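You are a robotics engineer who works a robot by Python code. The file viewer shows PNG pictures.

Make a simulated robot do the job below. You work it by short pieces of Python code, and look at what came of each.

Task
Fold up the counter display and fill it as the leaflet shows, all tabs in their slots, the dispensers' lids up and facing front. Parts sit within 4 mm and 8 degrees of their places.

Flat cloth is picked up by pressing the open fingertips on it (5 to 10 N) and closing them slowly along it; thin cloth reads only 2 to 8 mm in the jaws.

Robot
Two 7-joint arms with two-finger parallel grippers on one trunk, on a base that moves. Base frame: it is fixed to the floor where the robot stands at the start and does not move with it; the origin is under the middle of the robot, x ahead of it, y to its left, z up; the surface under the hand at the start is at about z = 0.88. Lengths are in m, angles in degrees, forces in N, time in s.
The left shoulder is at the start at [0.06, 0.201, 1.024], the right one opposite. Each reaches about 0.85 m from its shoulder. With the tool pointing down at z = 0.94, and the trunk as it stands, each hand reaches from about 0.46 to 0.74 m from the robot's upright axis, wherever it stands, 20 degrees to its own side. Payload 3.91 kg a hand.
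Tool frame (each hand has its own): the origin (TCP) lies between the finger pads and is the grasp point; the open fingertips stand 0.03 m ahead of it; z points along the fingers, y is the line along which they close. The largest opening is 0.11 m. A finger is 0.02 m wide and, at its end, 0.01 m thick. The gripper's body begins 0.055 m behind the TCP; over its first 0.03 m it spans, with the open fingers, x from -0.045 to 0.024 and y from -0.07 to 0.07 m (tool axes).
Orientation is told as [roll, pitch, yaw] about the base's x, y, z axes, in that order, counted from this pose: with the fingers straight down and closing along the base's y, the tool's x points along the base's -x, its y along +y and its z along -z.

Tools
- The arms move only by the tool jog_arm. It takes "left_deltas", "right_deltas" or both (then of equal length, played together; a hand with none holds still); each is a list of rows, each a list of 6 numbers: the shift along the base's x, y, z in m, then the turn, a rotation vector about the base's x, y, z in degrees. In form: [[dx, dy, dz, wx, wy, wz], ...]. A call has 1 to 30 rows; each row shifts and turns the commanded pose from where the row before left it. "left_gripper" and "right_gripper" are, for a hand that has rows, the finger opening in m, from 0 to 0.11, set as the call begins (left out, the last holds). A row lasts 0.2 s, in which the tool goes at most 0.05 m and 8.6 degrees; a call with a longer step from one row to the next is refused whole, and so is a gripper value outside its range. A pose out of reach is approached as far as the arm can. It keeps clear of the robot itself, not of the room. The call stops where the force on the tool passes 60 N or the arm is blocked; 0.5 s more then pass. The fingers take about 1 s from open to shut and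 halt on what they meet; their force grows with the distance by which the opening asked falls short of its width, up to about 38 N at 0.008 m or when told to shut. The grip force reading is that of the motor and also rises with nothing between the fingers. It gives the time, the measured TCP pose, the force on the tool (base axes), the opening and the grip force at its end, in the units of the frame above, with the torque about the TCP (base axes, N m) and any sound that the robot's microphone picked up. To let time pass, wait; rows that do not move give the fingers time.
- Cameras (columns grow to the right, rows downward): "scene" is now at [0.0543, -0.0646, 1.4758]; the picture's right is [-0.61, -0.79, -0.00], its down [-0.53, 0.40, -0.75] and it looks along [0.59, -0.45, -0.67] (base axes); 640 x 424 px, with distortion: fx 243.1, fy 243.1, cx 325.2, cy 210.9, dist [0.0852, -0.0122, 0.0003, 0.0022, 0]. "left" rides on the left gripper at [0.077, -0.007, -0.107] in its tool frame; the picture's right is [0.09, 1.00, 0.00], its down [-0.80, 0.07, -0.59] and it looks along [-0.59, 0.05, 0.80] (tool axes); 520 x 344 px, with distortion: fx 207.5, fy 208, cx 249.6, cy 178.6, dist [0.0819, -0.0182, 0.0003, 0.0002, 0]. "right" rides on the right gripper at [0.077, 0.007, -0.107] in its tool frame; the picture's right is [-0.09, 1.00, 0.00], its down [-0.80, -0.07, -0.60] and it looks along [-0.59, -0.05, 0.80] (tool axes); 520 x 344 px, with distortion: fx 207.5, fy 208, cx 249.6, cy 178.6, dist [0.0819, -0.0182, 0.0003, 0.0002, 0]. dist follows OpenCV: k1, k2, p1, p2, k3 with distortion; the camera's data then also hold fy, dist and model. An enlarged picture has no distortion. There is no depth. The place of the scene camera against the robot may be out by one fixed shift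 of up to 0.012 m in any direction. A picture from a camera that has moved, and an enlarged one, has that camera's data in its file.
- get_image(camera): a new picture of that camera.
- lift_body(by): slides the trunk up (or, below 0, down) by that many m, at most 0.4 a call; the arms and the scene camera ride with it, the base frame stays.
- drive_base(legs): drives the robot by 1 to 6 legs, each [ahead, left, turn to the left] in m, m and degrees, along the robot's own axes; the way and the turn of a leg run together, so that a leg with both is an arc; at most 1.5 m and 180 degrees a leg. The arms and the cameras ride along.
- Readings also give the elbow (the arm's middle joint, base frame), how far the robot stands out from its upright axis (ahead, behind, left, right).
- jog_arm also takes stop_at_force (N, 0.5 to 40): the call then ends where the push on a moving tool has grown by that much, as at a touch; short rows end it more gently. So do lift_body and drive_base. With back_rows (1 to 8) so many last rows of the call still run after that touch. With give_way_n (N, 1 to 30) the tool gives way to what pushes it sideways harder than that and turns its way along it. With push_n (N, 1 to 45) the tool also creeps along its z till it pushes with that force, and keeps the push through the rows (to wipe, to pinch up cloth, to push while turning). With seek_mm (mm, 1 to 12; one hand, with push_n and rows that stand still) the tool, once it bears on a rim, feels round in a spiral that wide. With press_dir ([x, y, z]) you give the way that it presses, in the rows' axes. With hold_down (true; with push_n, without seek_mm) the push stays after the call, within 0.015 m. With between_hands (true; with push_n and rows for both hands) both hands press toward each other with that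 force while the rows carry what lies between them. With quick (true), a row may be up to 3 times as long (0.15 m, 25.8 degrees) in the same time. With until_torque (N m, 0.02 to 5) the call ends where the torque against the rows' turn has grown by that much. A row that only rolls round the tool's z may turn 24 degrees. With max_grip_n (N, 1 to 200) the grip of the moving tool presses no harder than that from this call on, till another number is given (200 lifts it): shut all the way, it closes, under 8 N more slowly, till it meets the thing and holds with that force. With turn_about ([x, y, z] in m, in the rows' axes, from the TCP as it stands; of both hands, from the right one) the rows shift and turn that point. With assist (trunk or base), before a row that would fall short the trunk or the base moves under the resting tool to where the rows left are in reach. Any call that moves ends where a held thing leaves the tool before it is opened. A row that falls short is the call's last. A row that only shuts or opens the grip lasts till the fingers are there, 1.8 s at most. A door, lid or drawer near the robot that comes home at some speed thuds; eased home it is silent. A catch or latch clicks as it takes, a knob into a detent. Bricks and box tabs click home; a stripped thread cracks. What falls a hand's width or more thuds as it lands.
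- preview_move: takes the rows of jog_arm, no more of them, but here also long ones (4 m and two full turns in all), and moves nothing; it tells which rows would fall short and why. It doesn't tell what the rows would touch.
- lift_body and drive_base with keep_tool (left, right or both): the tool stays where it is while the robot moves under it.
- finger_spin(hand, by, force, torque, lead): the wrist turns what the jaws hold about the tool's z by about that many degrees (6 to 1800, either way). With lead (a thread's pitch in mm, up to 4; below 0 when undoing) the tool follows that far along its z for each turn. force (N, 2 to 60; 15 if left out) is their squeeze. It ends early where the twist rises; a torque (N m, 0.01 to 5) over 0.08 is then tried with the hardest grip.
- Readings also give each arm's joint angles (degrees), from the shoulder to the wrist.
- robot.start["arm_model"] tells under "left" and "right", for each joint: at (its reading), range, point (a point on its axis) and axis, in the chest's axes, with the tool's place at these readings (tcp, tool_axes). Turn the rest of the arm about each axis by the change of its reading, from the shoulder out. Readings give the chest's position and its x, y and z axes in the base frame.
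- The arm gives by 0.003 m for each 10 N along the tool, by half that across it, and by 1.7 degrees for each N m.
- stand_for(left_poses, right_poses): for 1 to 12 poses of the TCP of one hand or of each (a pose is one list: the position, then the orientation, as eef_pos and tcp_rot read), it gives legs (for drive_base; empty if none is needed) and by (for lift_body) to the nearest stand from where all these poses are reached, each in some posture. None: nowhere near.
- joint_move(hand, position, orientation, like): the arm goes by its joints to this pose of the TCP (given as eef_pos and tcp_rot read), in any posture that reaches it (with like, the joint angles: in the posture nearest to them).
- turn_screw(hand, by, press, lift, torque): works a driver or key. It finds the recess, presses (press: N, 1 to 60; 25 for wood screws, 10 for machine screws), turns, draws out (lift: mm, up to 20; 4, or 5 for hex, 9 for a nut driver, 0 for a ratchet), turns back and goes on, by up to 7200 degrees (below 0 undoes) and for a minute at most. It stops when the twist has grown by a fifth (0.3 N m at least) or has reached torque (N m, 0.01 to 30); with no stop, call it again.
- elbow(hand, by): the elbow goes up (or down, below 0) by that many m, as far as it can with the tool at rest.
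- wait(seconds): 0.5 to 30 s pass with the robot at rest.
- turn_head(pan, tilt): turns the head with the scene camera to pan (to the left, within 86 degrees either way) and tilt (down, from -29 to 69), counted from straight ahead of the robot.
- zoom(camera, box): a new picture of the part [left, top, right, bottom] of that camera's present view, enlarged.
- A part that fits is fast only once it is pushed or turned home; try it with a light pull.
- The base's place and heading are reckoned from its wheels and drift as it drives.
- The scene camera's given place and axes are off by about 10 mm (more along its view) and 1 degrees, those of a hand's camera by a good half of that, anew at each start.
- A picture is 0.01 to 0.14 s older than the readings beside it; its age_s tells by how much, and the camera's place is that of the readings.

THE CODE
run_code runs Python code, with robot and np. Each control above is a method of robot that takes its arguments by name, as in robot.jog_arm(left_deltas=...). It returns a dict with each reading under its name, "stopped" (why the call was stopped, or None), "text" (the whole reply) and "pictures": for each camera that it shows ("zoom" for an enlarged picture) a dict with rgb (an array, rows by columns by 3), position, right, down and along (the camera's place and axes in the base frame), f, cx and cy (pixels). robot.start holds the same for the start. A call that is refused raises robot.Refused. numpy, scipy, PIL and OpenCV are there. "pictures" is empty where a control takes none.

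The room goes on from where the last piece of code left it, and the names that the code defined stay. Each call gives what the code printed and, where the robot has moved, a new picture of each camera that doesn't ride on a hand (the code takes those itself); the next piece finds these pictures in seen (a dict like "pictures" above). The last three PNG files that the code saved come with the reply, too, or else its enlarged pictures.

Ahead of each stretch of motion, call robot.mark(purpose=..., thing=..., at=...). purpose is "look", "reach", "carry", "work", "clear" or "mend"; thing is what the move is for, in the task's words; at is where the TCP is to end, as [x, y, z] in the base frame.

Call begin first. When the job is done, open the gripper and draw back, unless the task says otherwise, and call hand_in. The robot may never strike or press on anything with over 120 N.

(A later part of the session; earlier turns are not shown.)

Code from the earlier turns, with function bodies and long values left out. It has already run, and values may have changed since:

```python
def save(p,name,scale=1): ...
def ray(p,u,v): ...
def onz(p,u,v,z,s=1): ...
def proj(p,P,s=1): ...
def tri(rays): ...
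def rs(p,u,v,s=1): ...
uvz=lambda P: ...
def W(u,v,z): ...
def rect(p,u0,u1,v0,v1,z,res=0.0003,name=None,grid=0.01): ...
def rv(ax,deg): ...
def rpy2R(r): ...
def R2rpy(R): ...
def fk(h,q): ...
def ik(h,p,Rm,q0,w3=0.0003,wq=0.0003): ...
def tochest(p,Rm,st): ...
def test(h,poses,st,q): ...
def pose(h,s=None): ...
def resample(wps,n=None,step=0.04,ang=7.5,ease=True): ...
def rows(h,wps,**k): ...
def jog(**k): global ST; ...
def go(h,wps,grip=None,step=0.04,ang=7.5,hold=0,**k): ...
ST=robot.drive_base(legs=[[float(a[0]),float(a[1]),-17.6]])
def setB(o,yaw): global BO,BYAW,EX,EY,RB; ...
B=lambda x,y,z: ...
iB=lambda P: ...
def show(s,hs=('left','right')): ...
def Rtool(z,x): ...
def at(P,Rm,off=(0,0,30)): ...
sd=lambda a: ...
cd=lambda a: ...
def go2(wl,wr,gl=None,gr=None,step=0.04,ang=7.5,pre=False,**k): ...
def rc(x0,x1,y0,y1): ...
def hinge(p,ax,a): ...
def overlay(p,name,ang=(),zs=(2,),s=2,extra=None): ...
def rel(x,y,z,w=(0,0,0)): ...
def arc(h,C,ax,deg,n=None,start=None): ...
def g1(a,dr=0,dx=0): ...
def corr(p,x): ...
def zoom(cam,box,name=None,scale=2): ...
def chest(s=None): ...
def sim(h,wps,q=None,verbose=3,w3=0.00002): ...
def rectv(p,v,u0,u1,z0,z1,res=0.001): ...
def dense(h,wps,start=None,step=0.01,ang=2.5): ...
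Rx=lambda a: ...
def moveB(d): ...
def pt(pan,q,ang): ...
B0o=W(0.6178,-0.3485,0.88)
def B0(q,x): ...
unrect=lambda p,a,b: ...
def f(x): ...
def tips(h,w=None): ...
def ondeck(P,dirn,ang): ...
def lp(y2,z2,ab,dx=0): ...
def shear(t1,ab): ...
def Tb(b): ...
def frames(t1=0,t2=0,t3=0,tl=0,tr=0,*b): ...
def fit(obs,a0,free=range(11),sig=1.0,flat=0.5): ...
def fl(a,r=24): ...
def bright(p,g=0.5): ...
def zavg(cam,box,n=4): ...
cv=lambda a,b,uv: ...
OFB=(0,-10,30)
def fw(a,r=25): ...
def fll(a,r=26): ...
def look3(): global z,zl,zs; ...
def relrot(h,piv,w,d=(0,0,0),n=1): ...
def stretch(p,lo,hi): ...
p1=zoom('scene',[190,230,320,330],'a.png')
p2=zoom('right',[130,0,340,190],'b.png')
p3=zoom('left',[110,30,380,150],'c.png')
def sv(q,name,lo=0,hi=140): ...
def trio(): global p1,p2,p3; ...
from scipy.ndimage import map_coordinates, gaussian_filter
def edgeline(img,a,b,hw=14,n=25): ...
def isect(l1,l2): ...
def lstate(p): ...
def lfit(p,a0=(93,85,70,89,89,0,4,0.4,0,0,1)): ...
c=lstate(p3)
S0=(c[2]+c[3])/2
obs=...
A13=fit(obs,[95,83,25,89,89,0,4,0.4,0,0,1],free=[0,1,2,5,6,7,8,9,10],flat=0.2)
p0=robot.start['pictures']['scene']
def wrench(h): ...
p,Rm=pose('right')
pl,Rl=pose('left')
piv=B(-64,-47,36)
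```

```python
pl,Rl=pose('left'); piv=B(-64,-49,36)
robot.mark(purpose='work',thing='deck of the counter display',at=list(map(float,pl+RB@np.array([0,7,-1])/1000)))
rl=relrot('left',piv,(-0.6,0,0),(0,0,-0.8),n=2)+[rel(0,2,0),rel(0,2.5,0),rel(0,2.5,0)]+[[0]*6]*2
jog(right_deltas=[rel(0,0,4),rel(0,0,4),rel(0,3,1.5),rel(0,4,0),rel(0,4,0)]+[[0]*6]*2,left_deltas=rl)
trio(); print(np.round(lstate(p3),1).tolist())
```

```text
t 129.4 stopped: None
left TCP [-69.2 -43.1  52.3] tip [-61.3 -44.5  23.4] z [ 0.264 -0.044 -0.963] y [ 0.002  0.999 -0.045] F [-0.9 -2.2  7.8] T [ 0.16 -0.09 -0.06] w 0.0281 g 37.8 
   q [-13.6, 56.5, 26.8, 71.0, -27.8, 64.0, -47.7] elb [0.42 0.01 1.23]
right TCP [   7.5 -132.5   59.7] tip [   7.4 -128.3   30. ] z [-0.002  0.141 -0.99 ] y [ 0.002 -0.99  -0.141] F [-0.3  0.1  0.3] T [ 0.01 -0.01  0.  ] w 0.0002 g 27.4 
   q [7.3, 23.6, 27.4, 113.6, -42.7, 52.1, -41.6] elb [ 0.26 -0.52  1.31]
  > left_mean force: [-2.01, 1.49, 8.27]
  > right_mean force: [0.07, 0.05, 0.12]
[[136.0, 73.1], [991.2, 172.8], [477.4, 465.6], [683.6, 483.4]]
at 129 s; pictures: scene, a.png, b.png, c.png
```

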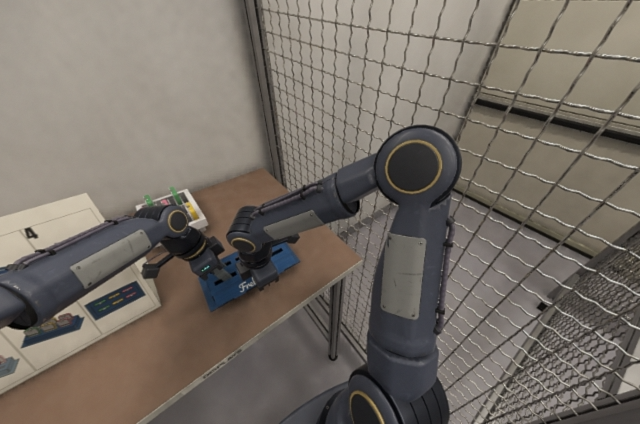

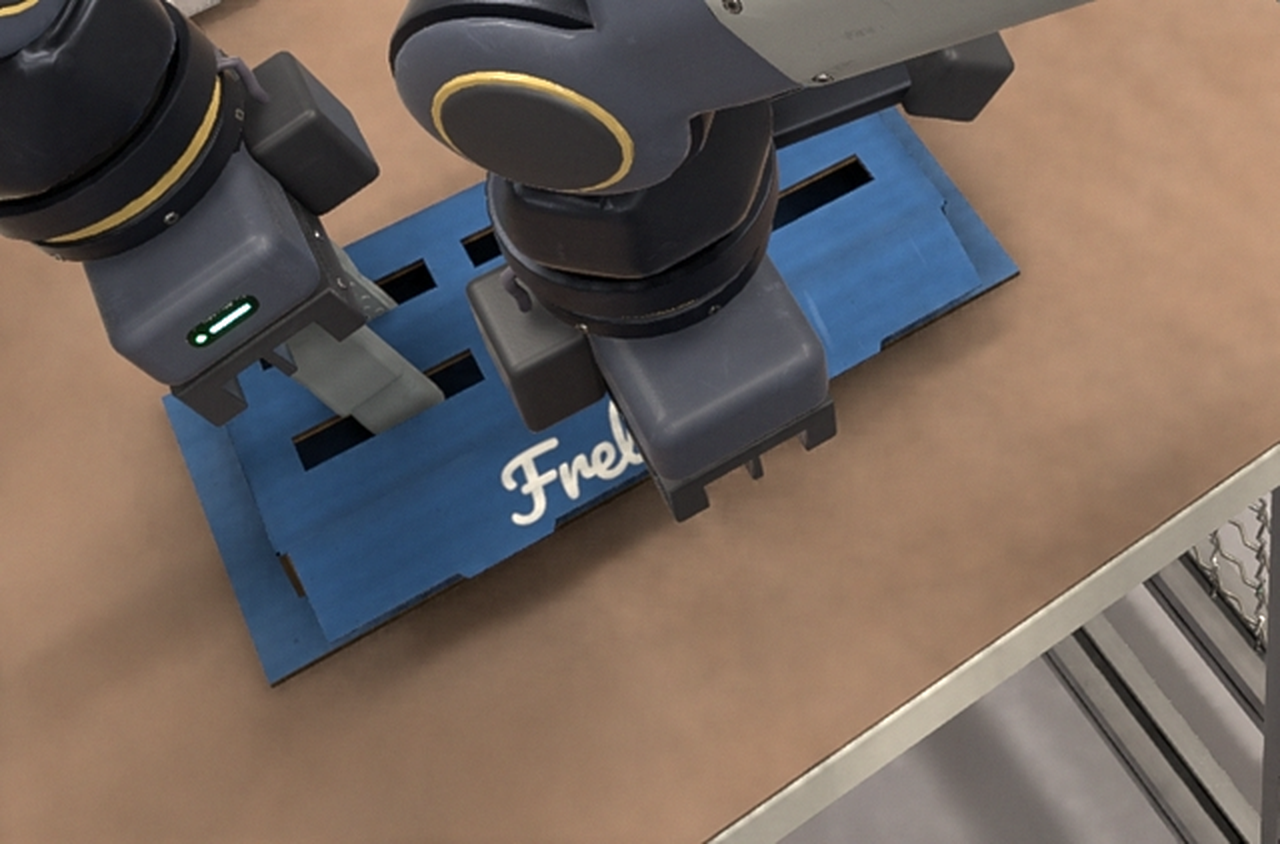

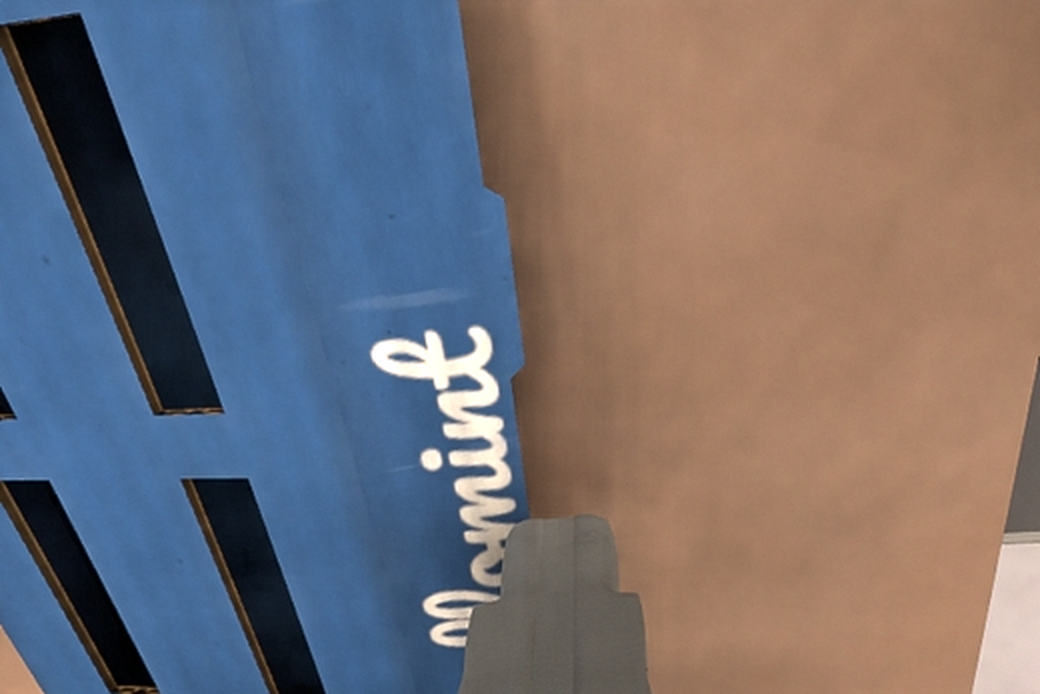

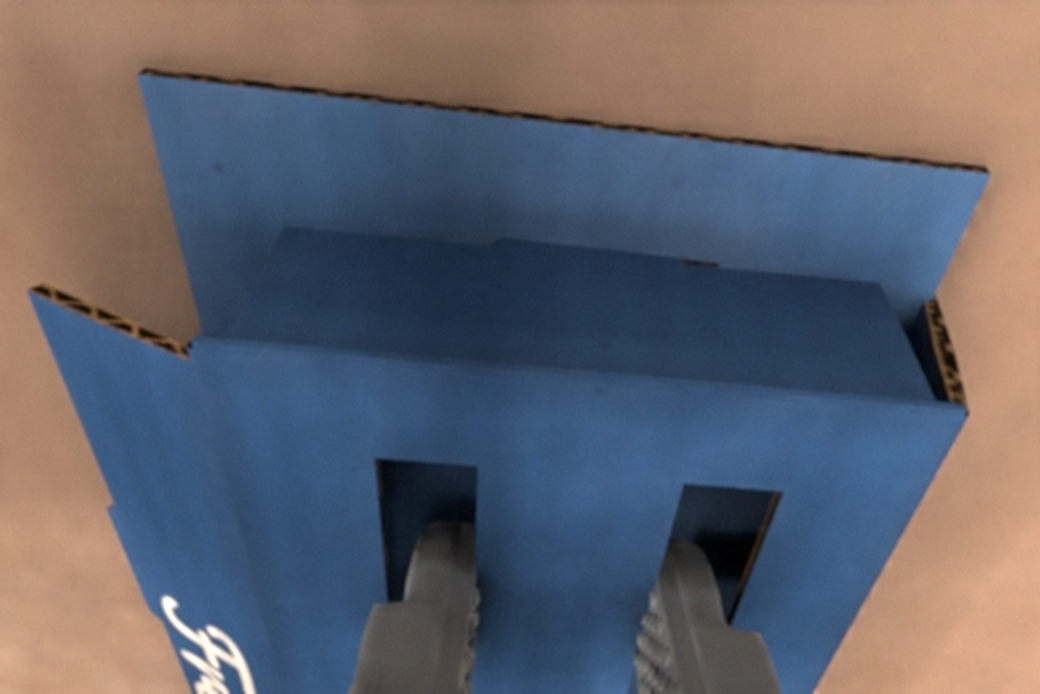

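```python
obs=lfit(p3)+[(p3,'front',(-108,163,0),(27,291)),
(p1,'base',(-128,-119,2.4),(271,684)),(p1,'base',(128,-119,2.4),(1020,271)),(p1,'base',(-128,0,2.4),(162,399)),(p1,'deck',(-95.7,111.2,0),(304,471)),(p1,'deck',(-95.7,96.8,0),(290,438)),(p1,'deck',(95.7,111.2,0),(874,179)),(p1,'deck',(95.7,96.8,0),(856,153)),
(p2,'deck',(40.3,96.8,0),(154,416)),(p2,'deck',(40.3,111.2,0),(224,413)),(p2,'deck',(27.7,96.8,0),(181,479)),(p2,'deck',(27.7,111.2,0),(248,478)),(p2,'deck',(95.7,111.2,0),(80,13)),(p2,'front',(70,163,0),(483,186)),(p2,'front',(67.7,165.8,0),(503,196)),(p2,'front',(42.3,165.8,0),(525,363)),(p2,'front',(40,163,0),(511,378))]
A14=fit(obs,[95,83,25,89,89,0,4,0.4,0,0,1],free=[0,1,2,5,6,7,8,9,10],flat=0.3)
print('crease',np.round(pt('front',(8,132,1.2),A14),1),'edge',np.round(pt('front',(8,163,0),A14),1),'s26',np.round(pt('front',(8,158,0),A14),1))
p,Rm=pose('right'); print('rear edge',np.round(iB(p+Rm@np.array(OFB)/1000),1))
q=zavg('left',[225,45,312,103]); sv(q,'a.png',10,120)
```

```text
[[136.0, 73.1], [991.2, 172.8], [477.4, 465.6], [683.6, 483.4]]
angles [94.8 82.5 28.3 89.  89. ] base [ 0.68  7.31  0.62 -0.28 -0.22  0.23] offs [ 1.   1.2 -2.7 -1.2 -2.2  3.5  0.2  1.  -0.6] 
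res mm [-0.3  0.   0.3  0.1 -0.1  0.1  0.   0.1 -0.1 -0.2  0.  -0.1 -0.   0.  -0.2  0.3 -0.3  0.1  0.6 -0.4  0.4 -0.1  0.5 -0.2 -0.3  0.1 -0.8  0.2  0.1 -0.2  0.1
  0.   0.1  0.1  0.2  0.2 -0.4 -0.1  0.1 -0.2  0.   0.4 -0.1 -0.2  0.   0. ]
crease [  8.9 -94.3  38.7] edge [   9.1 -122.7   26.7] s26 [   9.  -118.2   28.8]
rear edge [   7.4 -118.4   31.4]
at 129 s; pictures: a.png
```

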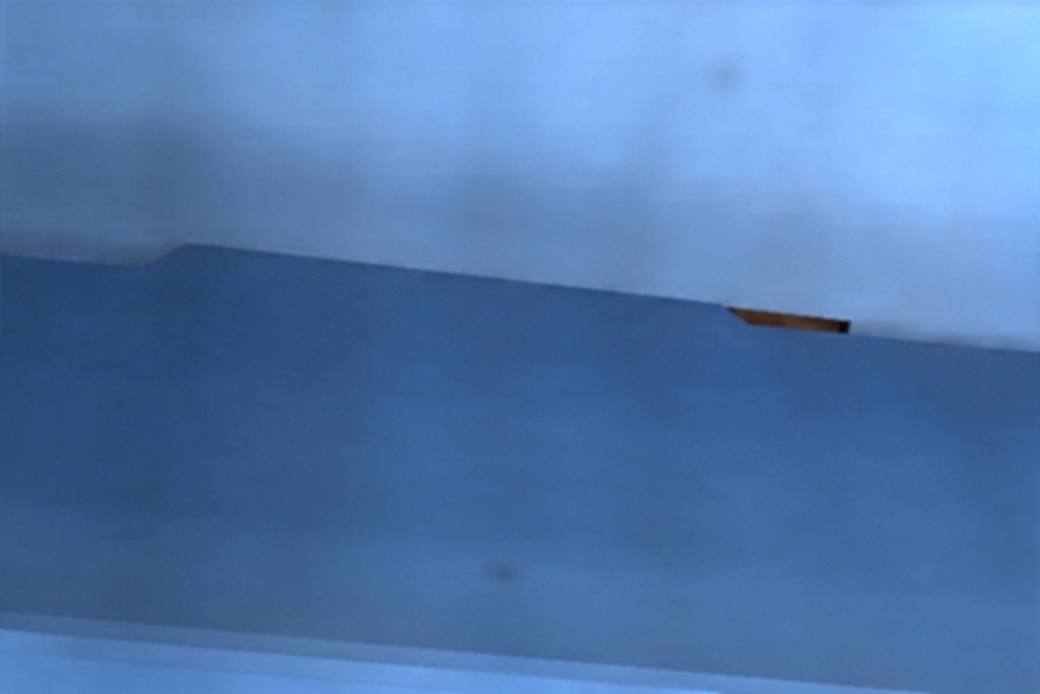

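```python
p,Rm=pose('right')
P=np.array([(-118.4,31.4),(-118.4,26.6),(-115.3,21.6),(-111.1,17.2),(-107.4,14.5),(-103.5,12.3),(-99.2,10.6),(-94.6,9.4)])
d=np.diff(P,axis=0)
robot.mark(purpose='work',thing='front wall of the counter display',at=list(map(float,p+RB@np.r_[0,P[-1]-P[0]]/1000)))
jog(right_deltas=[rel(0,a,b) for a,b in d]+[[0]*6]*2,left_deltas=[[0]*6]*(len(d)+2),stop_at_force=13)
trio(); print(np.round(lstate(p3),1).tolist())
```

```text
t 131.4 stopped: None
left TCP [-69.4 -41.4  52.7] tip [-61.5 -42.6  23.8] z [ 0.266 -0.039 -0.963] y [-0.005  0.999 -0.042] F [-0.4  1.   6.1] T [ 0.14 -0.12  0.11] w 0.0281 g 38.2 
   q [-13.6, 56.6, 26.7, 70.8, -27.8, 63.9, -47.4] elb [0.41 0.01 1.22]
right TCP [   7.  -109.9   39.1] tip [   6.9 -105.8    9.4] z [-0.002  0.136 -0.991] y [ 0.004 -0.991 -0.136] F [ 1.2 -5.2  3.3] T [-0.09 -0.04 -0.03] w 0.0002 g 27.9 
   q [7.0, 28.7, 25.4, 110.2, -45.5, 50.8, -41.4] elb [ 0.29 -0.52  1.3 ]
  > left_mean force: [0.69, -0.47, 7.65]
  > right_mean force: [-4.75, 0.69, 3.37]
[[134.8, 73.0], [990.3, 172.8], [476.9, 466.8], [683.8, 483.3]]
at 131 s; pictures: scene, a.png, b.png, c.png
```

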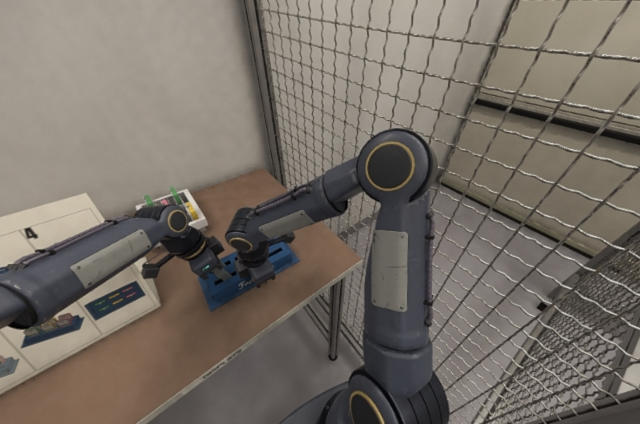

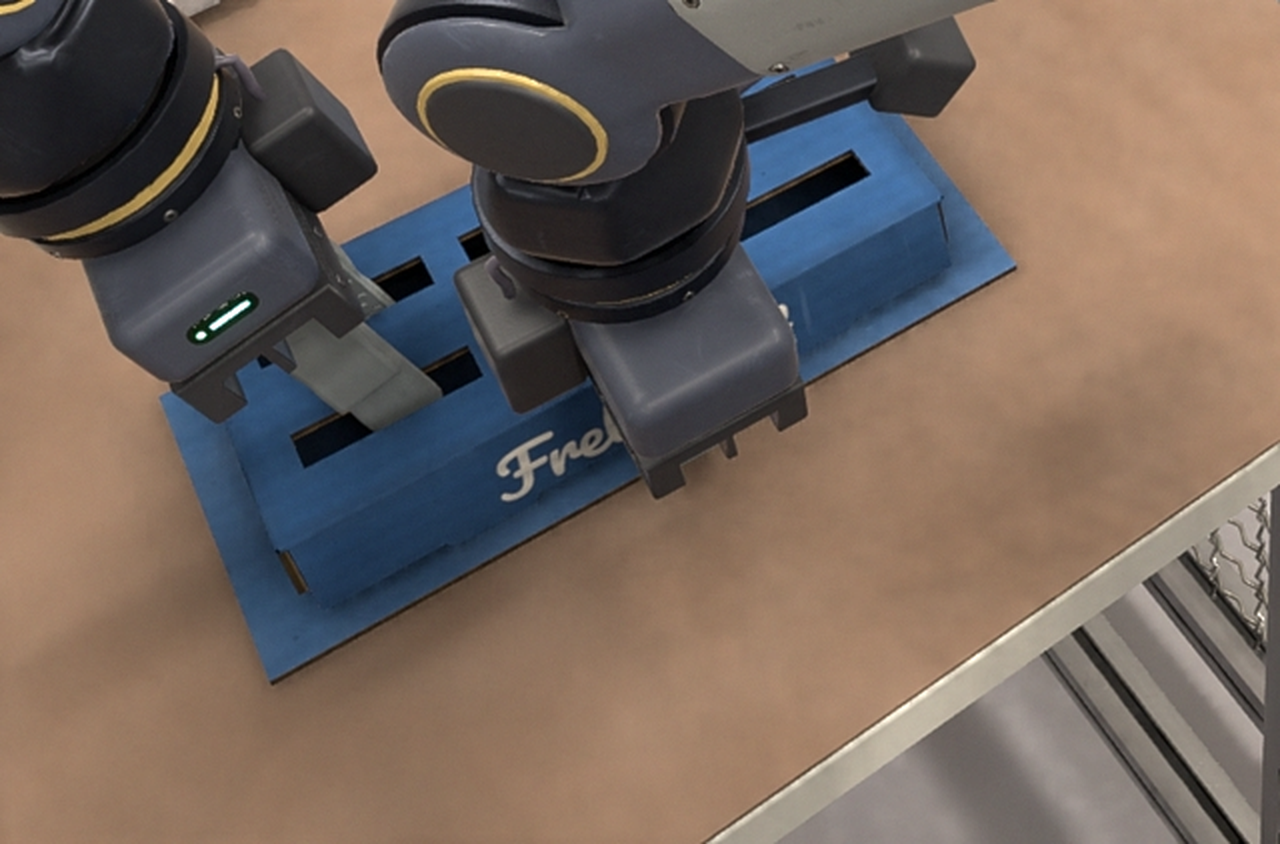

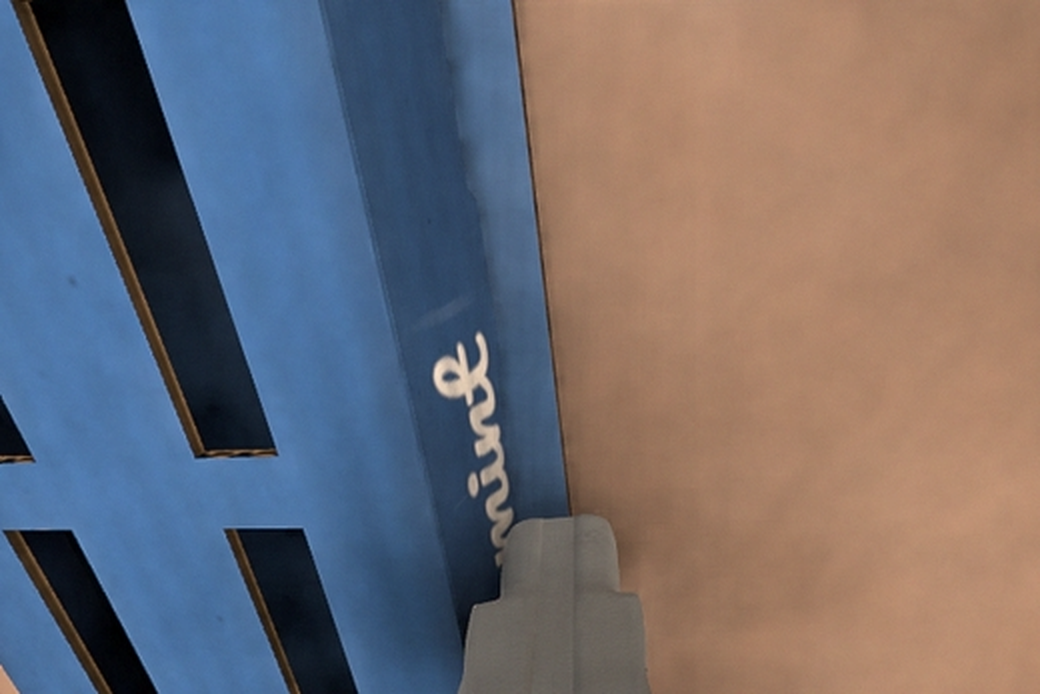

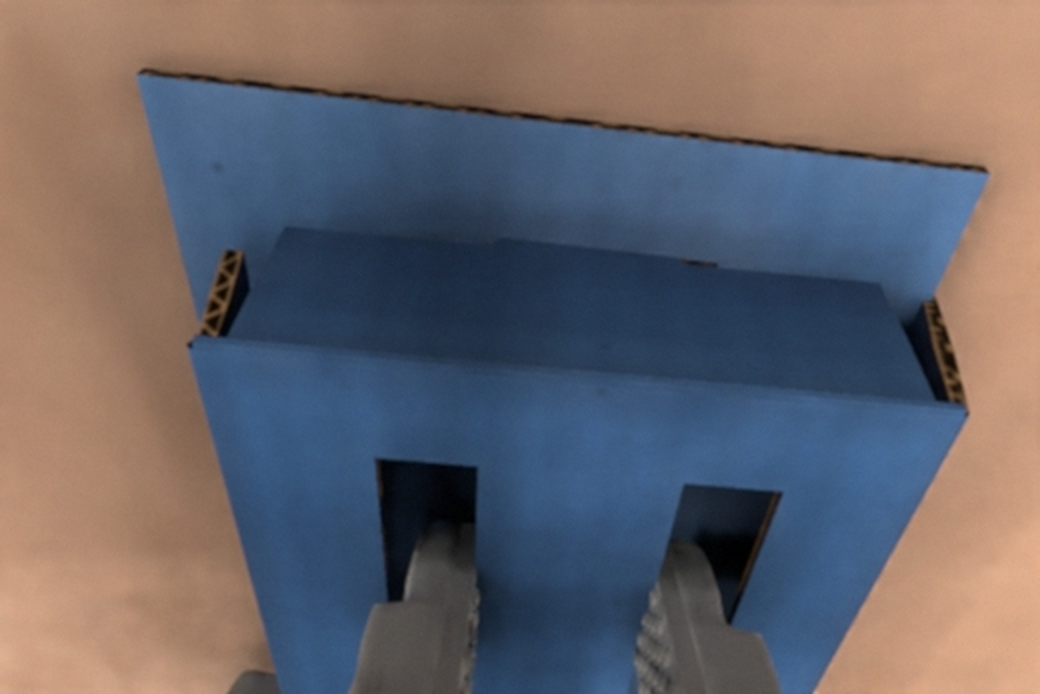

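```python
obs=lfit(p3)+[(p3,'front',(-108,163,0),(226,250)),
(p1,'base',(-128,-119,2.4),(271,682)),(p1,'base',(128,-119,2.4),(1016,267)),(p1,'base',(-128,0,2.4),(160,397)),(p1,'deck',(-95.7,111.2,0),(304,468)),(p1,'deck',(-95.7,96.8,0),(289,436)),(p1,'deck',(95.7,111.2,0),(869,175)),(p1,'deck',(95.7,96.8,0),(851,149)),
(p2,'deck',(40.3,96.8,0),(195,459)),(p2,'deck',(40.3,111.2,0),(278,455)),(p2,'deck',(27.7,96.8,0),(224,529)),(p2,'deck',(27.7,111.2,0),(304,528)),(p2,'deck',(40.3,67.2,0),(35,462)),(p2,'deck',(27.7,67.2,0),(72,531)),(p2,'front',(70,163,0),(467,187)),(p2,'front',(67.7,165.8,0),(475,197))]
A15=fit(obs,[95,83,83,89,89,0,8,0.4,0,0,1],free=[0,1,2,5,6,7,8,9,10],flat=0.3)
print('in base frame: tab tip',np.round(pt('front',(55,165.8,1.2),A15[:5]),1),'crease',np.round(pt('front',(8,132,1.2),A15[:5]),1),'edge',np.round(pt('front',(8,163,0),A15[:5]),1))
print('B: edge',np.round(pt('front',(8,163,0),A15),1),'base edge',np.round(pt('base',(8,-119,2.4),A15),1))
p,Rm=pose('right'); print('rear edge',np.round(iB(p+Rm@np.array(OFB)/1000),1))
q2=zavg('right',[190,15,290,130]); sv(q2,'a.png',10,130); overlay(stretch(q2,10,130),'b.png',A15,zs=(0,),extra=tips('right')); q3=zavg('scene',[205,275,270,320]); sv(q3,'c.png')
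```

```text
[[134.8, 73.0], [990.3, 172.8], [476.9, 466.8], [683.8, 483.3]]
angles [94.1 83.2 82.4 89.  89. ] base [-0.11  9.17  0.17  0.12 -0.13  0.68] offs [-0.3  1.5 -1.4 -0.9 -1.6  3.2  1.3  0.1 -2. ] 
res mm [-0.2  0.   0.2  0.2 -0.   0.1 -0.   0.1 -0.1 -0.1 -0.  -0.   0.1 -0.1  0.   0.2 -0.4  0.   0.4 -0.2  0.2  0.   0.4 -0.3 -0.1  0.1 -0.6  0.2 -0.1 -0.1 -0.
  0.1  0.   0.2 -0.1  0.3  0.1  0.   0.1 -0.  -0.1 -0.4  0.2  0.2]
in base frame: tab tip [  54.6 -107.5    4.6] crease [   7.9 -101.5   37.7] edge [   7.9 -108.2    7.6]
B: edge [  9.1 -98.9   7.5] base edge [   9.2 -108.9    2.3]
rear edge [  6.9 -95.9  10.7]
at 131 s; pictures: a.png, b.png, c.png
```

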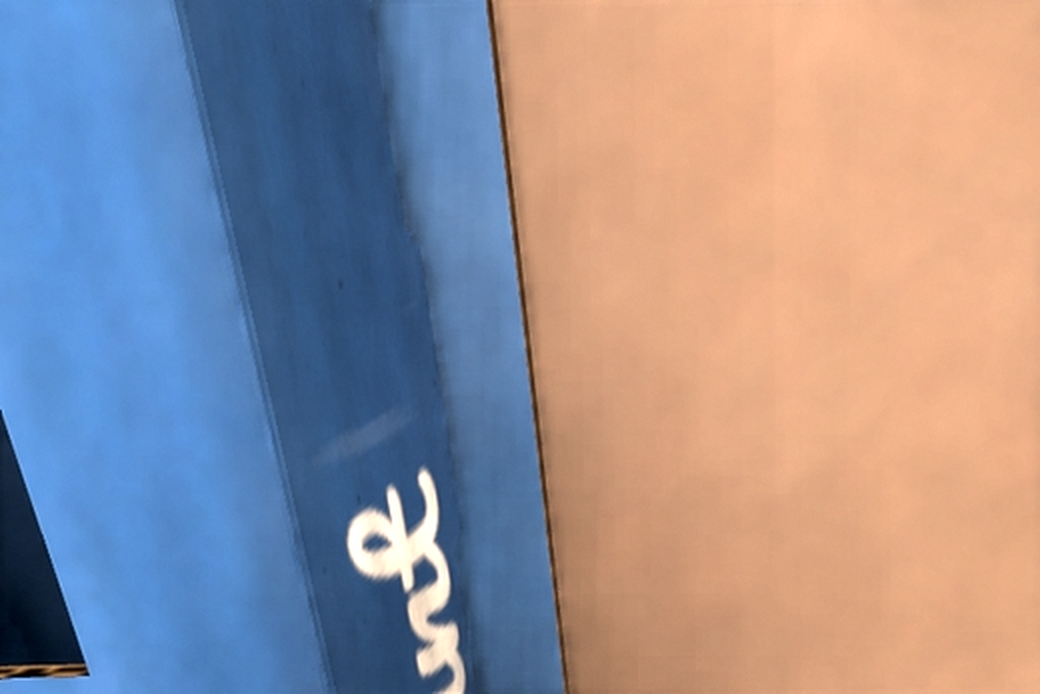

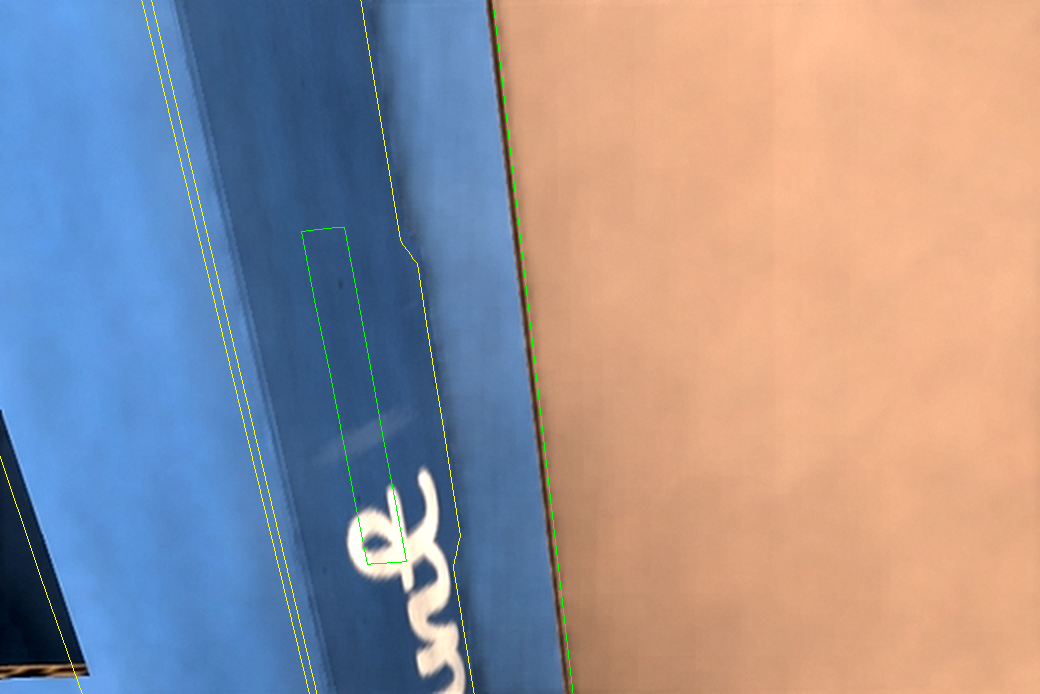

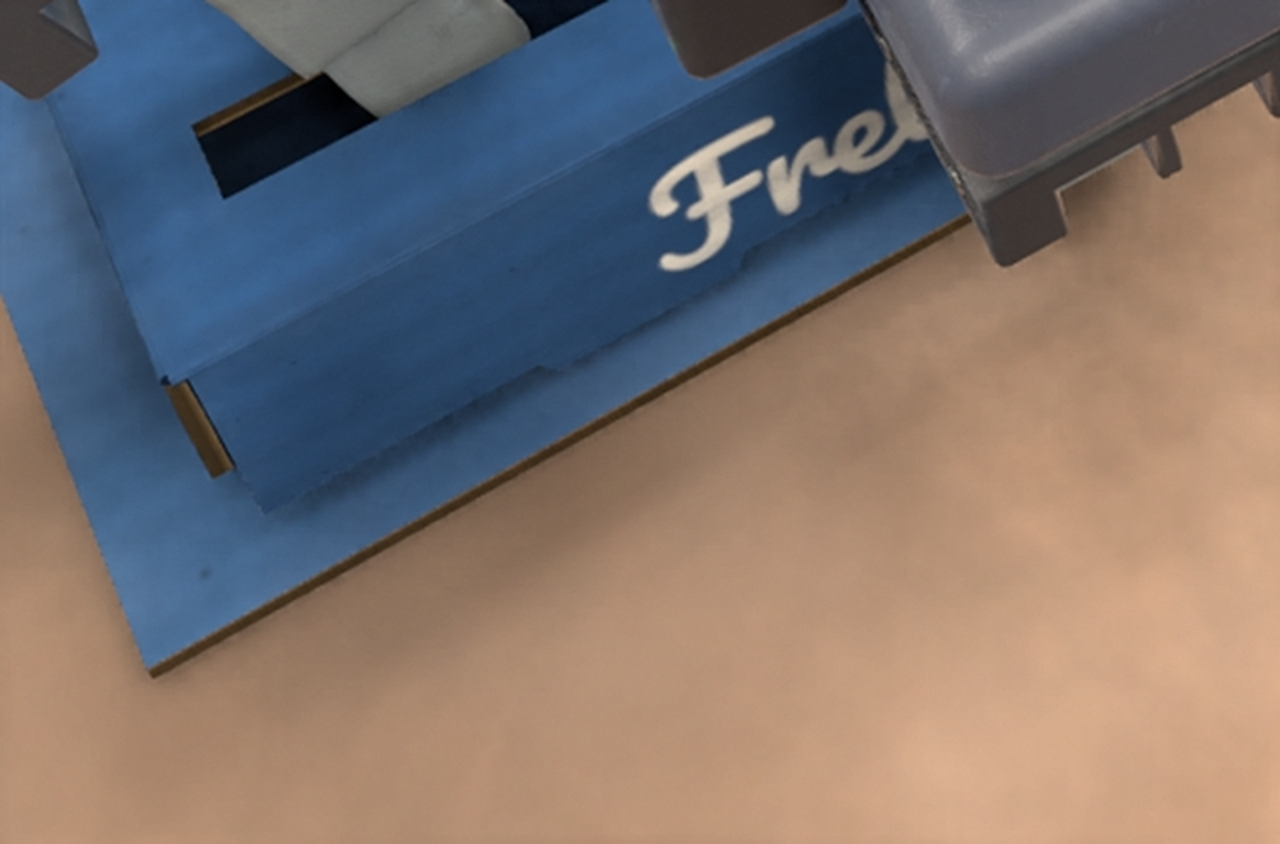

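```python
p,Rm=pose('right'); piv=p+Rm@np.array([0,-9.5,28])/1000
rr=relrot('right',piv,(13,0,0),(0,7.0,-1.5),n=5)
print(robot.preview_move(right_deltas=rr)['text'][:300])
robot.mark(purpose='work',thing='front wall of the counter display',at=list(map(float,p+np.sum(np.array(rr)[:,:3],0))))
jog(right_deltas=rr+[[0]*6]*2,left_deltas=[[0]*6]*7,stop_at_force=10)
trio(); print(np.round(lstate(p3),1).tolist())
q3=zavg('scene',[205,275,270,320]); sv(q3,'a.png')
```

```text
every row is in reach
t 133.0 stopped: None
left TCP [-69.6 -41.   52.7] tip [-61.7 -42.2  23.8] z [ 0.263 -0.04  -0.964] y [-0.008  0.999 -0.044] F [0.5 2.2 7. ] T [ 0.08 -0.05  0.15] w 0.0281 g 38.1 
   q [-13.6, 56.7, 26.7, 70.7, -27.7, 64.0, -47.4] elb [0.41 0.01 1.22]
right TCP [   5.8 -107.3   33.8] tip [  5.9 -96.7   5.7] z [ 0.003  0.352 -0.936] y [ 0.003 -0.936 -0.352] F [ 0.2 -5.8  3.9] T [-0.11 -0.02  0.02] w 0.0002 g 27.7 
   q [1.8, 25.1, 19.4, 119.4, -62.4, 37.7, -24.7] elb [ 0.27 -0.51  1.31]
  > left_mean force: [2.01, -1.32, 7.31]
  > right_mean force: [-6.09, 1.43, 3.92]
[[134.3, 72.6], [989.6, 172.6], [477.6, 466.1], [683.9, 483.4]]
at 133 s; pictures: scene, b.png, c.png, a.png
```

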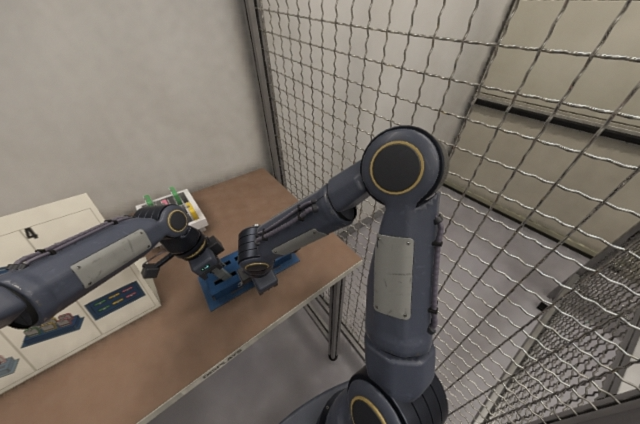

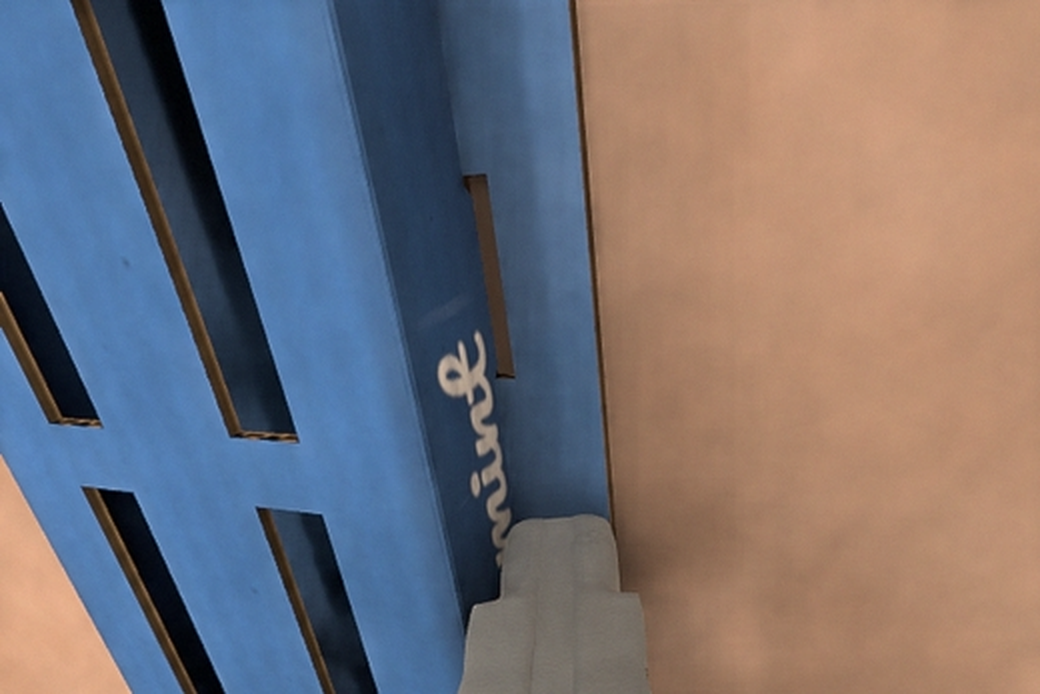

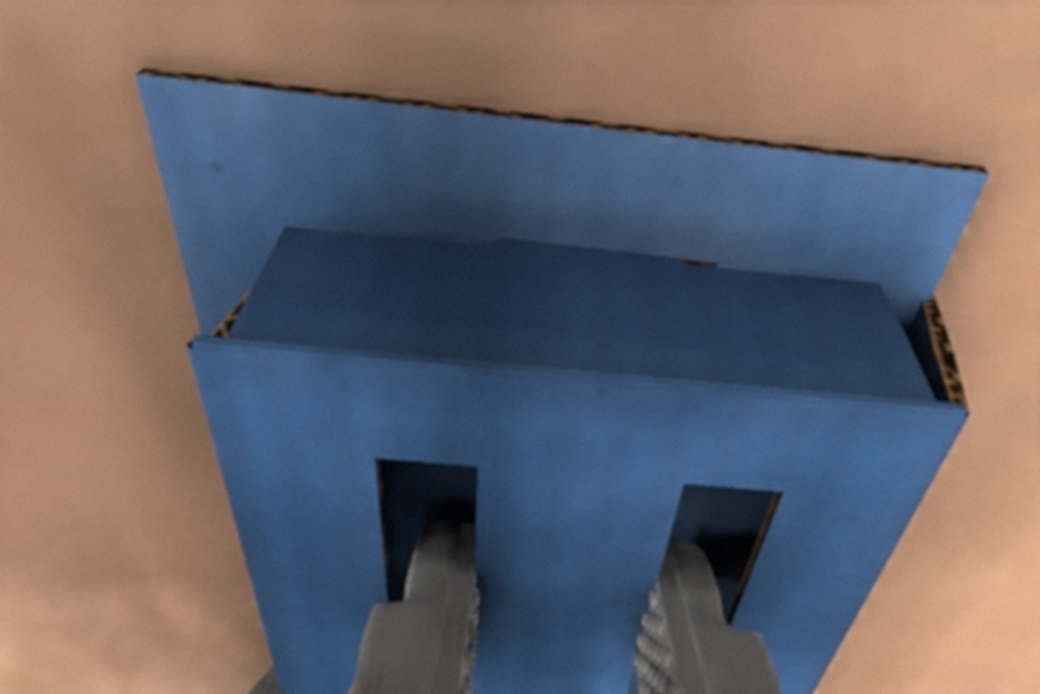

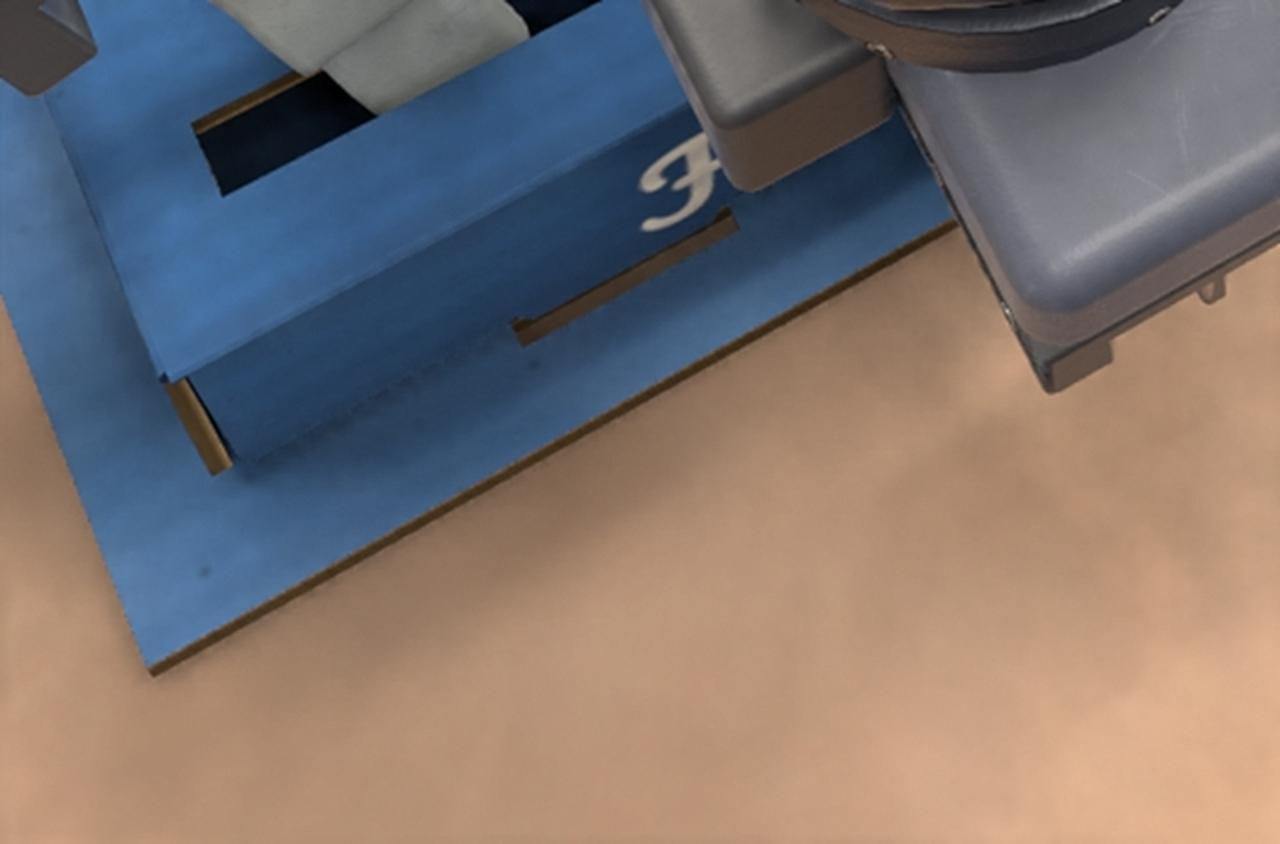

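```python
p,Rm=pose('right')
robot.mark(purpose='work',thing='base of the counter display',at=list(map(float,p+RB@np.array([0,0,-5])/1000)))
jog(right_deltas=[rel(0,0,-1.25)]*4+[[0]*6]*2,left_deltas=[[0]*6]*6,stop_at_force=14)
trio(); print(np.round(lstate(p3),1).tolist())
q3=zavg('scene',[205,275,270,320]); sv(q3,'a.png')
```

```text
t 134.4 stopped: None
left TCP [-69.6 -40.9  52.7] tip [-61.7 -42.1  23.8] z [ 0.264 -0.038 -0.964] y [-0.008  0.999 -0.042] F [-0.4  3.2  7.2] T [ 0.1  -0.03  0.13] w 0.0281 g 38.0 
   q [-13.7, 56.7, 26.7, 70.5, -27.7, 64.0, -47.4] elb [0.42 0.   1.22]
right TCP [   6.7 -108.7   33.4] tip [  6.7 -98.    5.4] z [ 0.001  0.357 -0.934] y [ 0.001 -0.934 -0.357] F [ 1.6 -6.9 12.6] T [-0.06 -0.01  0.01] w 0.0002 g 28.3 
   q [1.7, 25.2, 19.1, 119.5, -63.1, 37.3, -24.2] elb [ 0.27 -0.51  1.31]
  > left_mean force: [2.67, -1.84, 6.87]
  > right_mean force: [-6.5, 2.29, 12.71]
[[134.2, 72.6], [989.7, 172.7], [477.7, 466.3], [683.5, 483.5]]
at 134 s; pictures: scene, b.png, c.png, a.png
```

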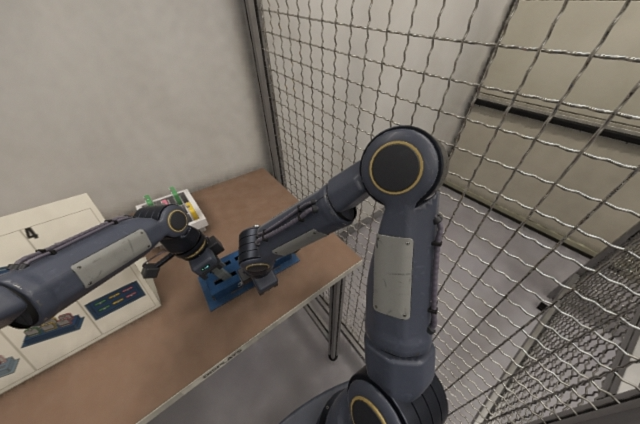

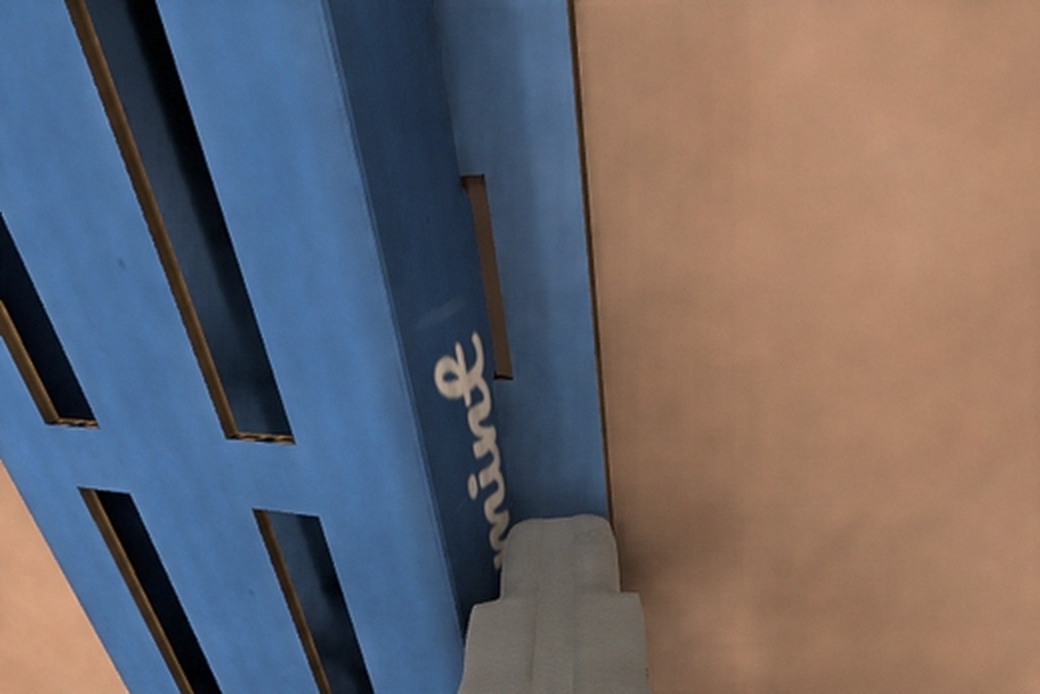

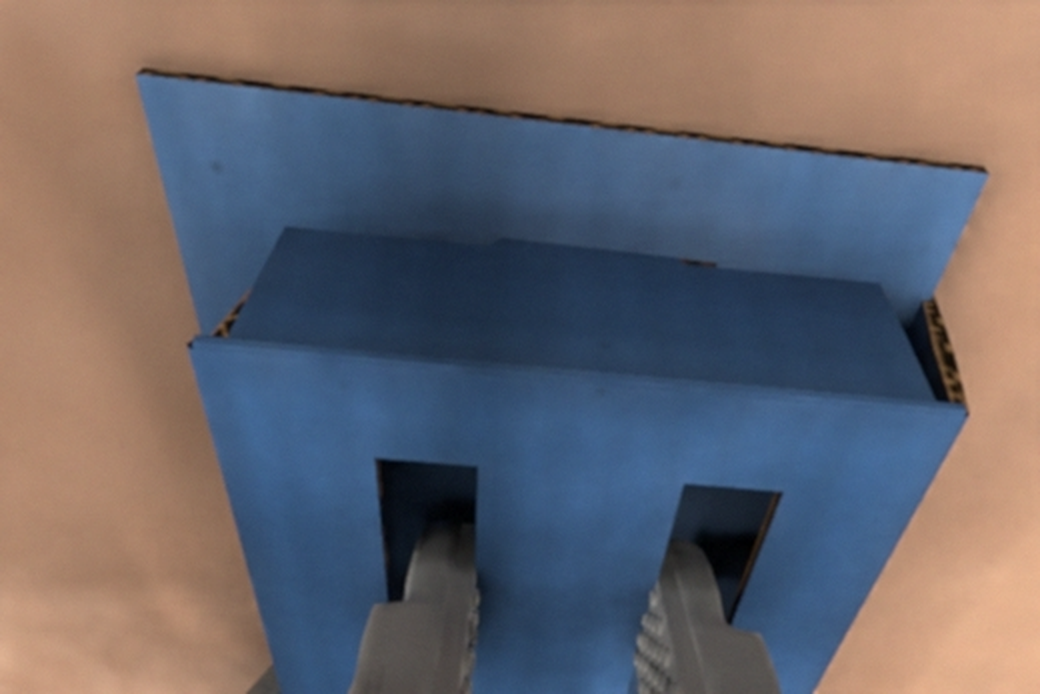

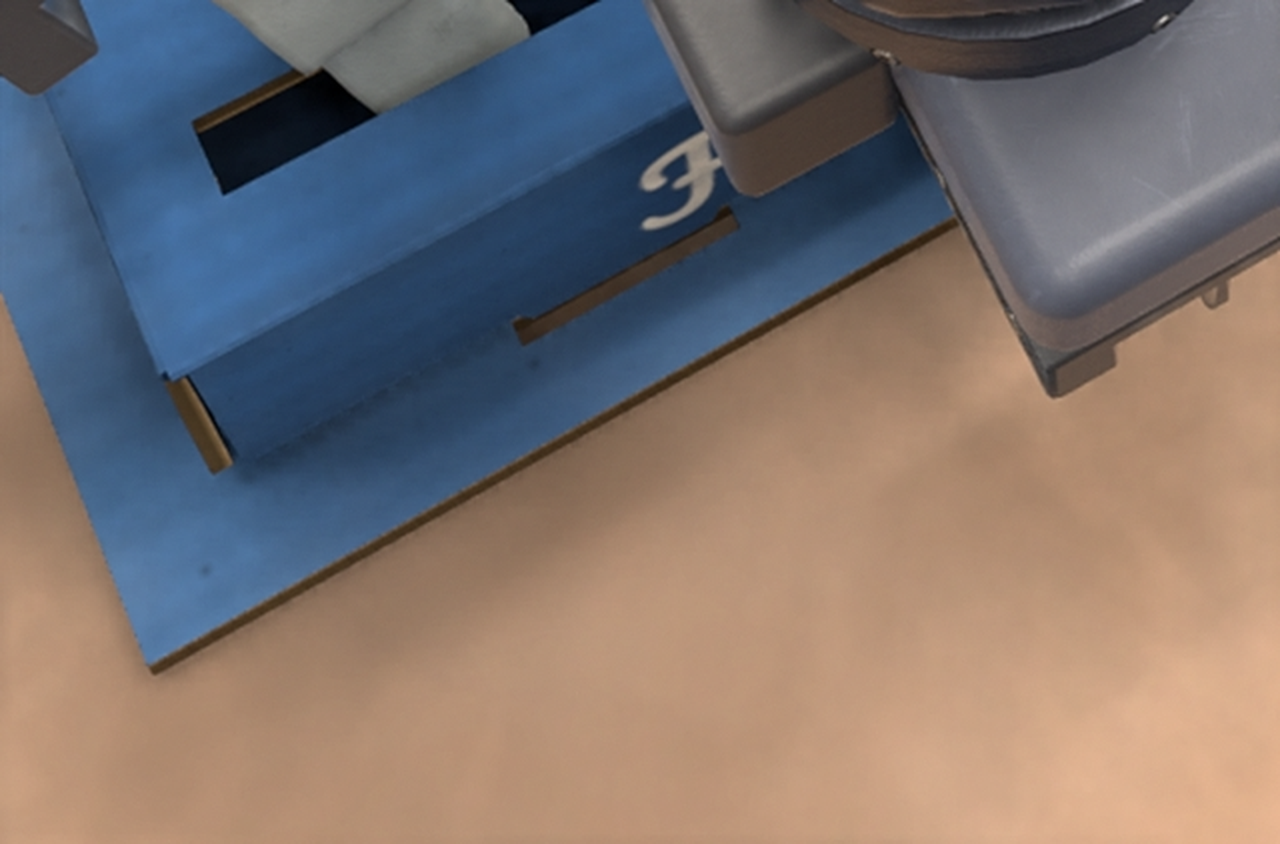

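```python
pl,Rl=pose('left')
robot.mark(purpose='work',thing='deck of the counter display',at=list(map(float,pl+RB@np.array([0,6,0])/1000)))
jog(right_deltas=[rel(0,-0.3,0)]*4+[[0]*6]*2,left_deltas=[rel(0,1.5,0)]*4+[[0]*6]*2,stop_at_force=16)
trio(); print(np.round(lstate(p3),1).tolist())
q3=zavg('scene',[205,275,270,320]); sv(q3,'a.png')
```

```text
t 135.8 stopped: None
left TCP [-68.9 -36.4  52.8] tip [-61.  -37.5  23.9] z [ 0.264 -0.037 -0.964] y [-0.009  0.999 -0.04 ] F [-0.  -0.5  6.9] T [ 0.25 -0.02  0.17] w 0.0281 g 38.2 
   q [-13.7, 57.4, 26.6, 69.2, -27.8, 64.5, -48.0] elb [0.42 0.   1.22]
right TCP [   6.6 -108.7   33.1] tip [  6.7 -97.9   5.1] z [ 0.003  0.357 -0.934] y [ 0.002 -0.934 -0.357] F [ 0.5 -5.3 11.9] T [-0.11  0.01 -0.01] w 0.0002 g 26.9 
   q [1.7, 25.3, 19.0, 119.5, -63.2, 37.3, -24.1] elb [ 0.27 -0.51  1.31]
  > left_mean force: [-0.06, 0.12, 7.36]
  > right_mean force: [-4.57, 0.42, 12.15]
[[142.3, 74.6], [997.3, 173.5], [477.5, 466.0], [683.6, 483.3]]
at 136 s; pictures: scene, b.png, c.png, a.png
```

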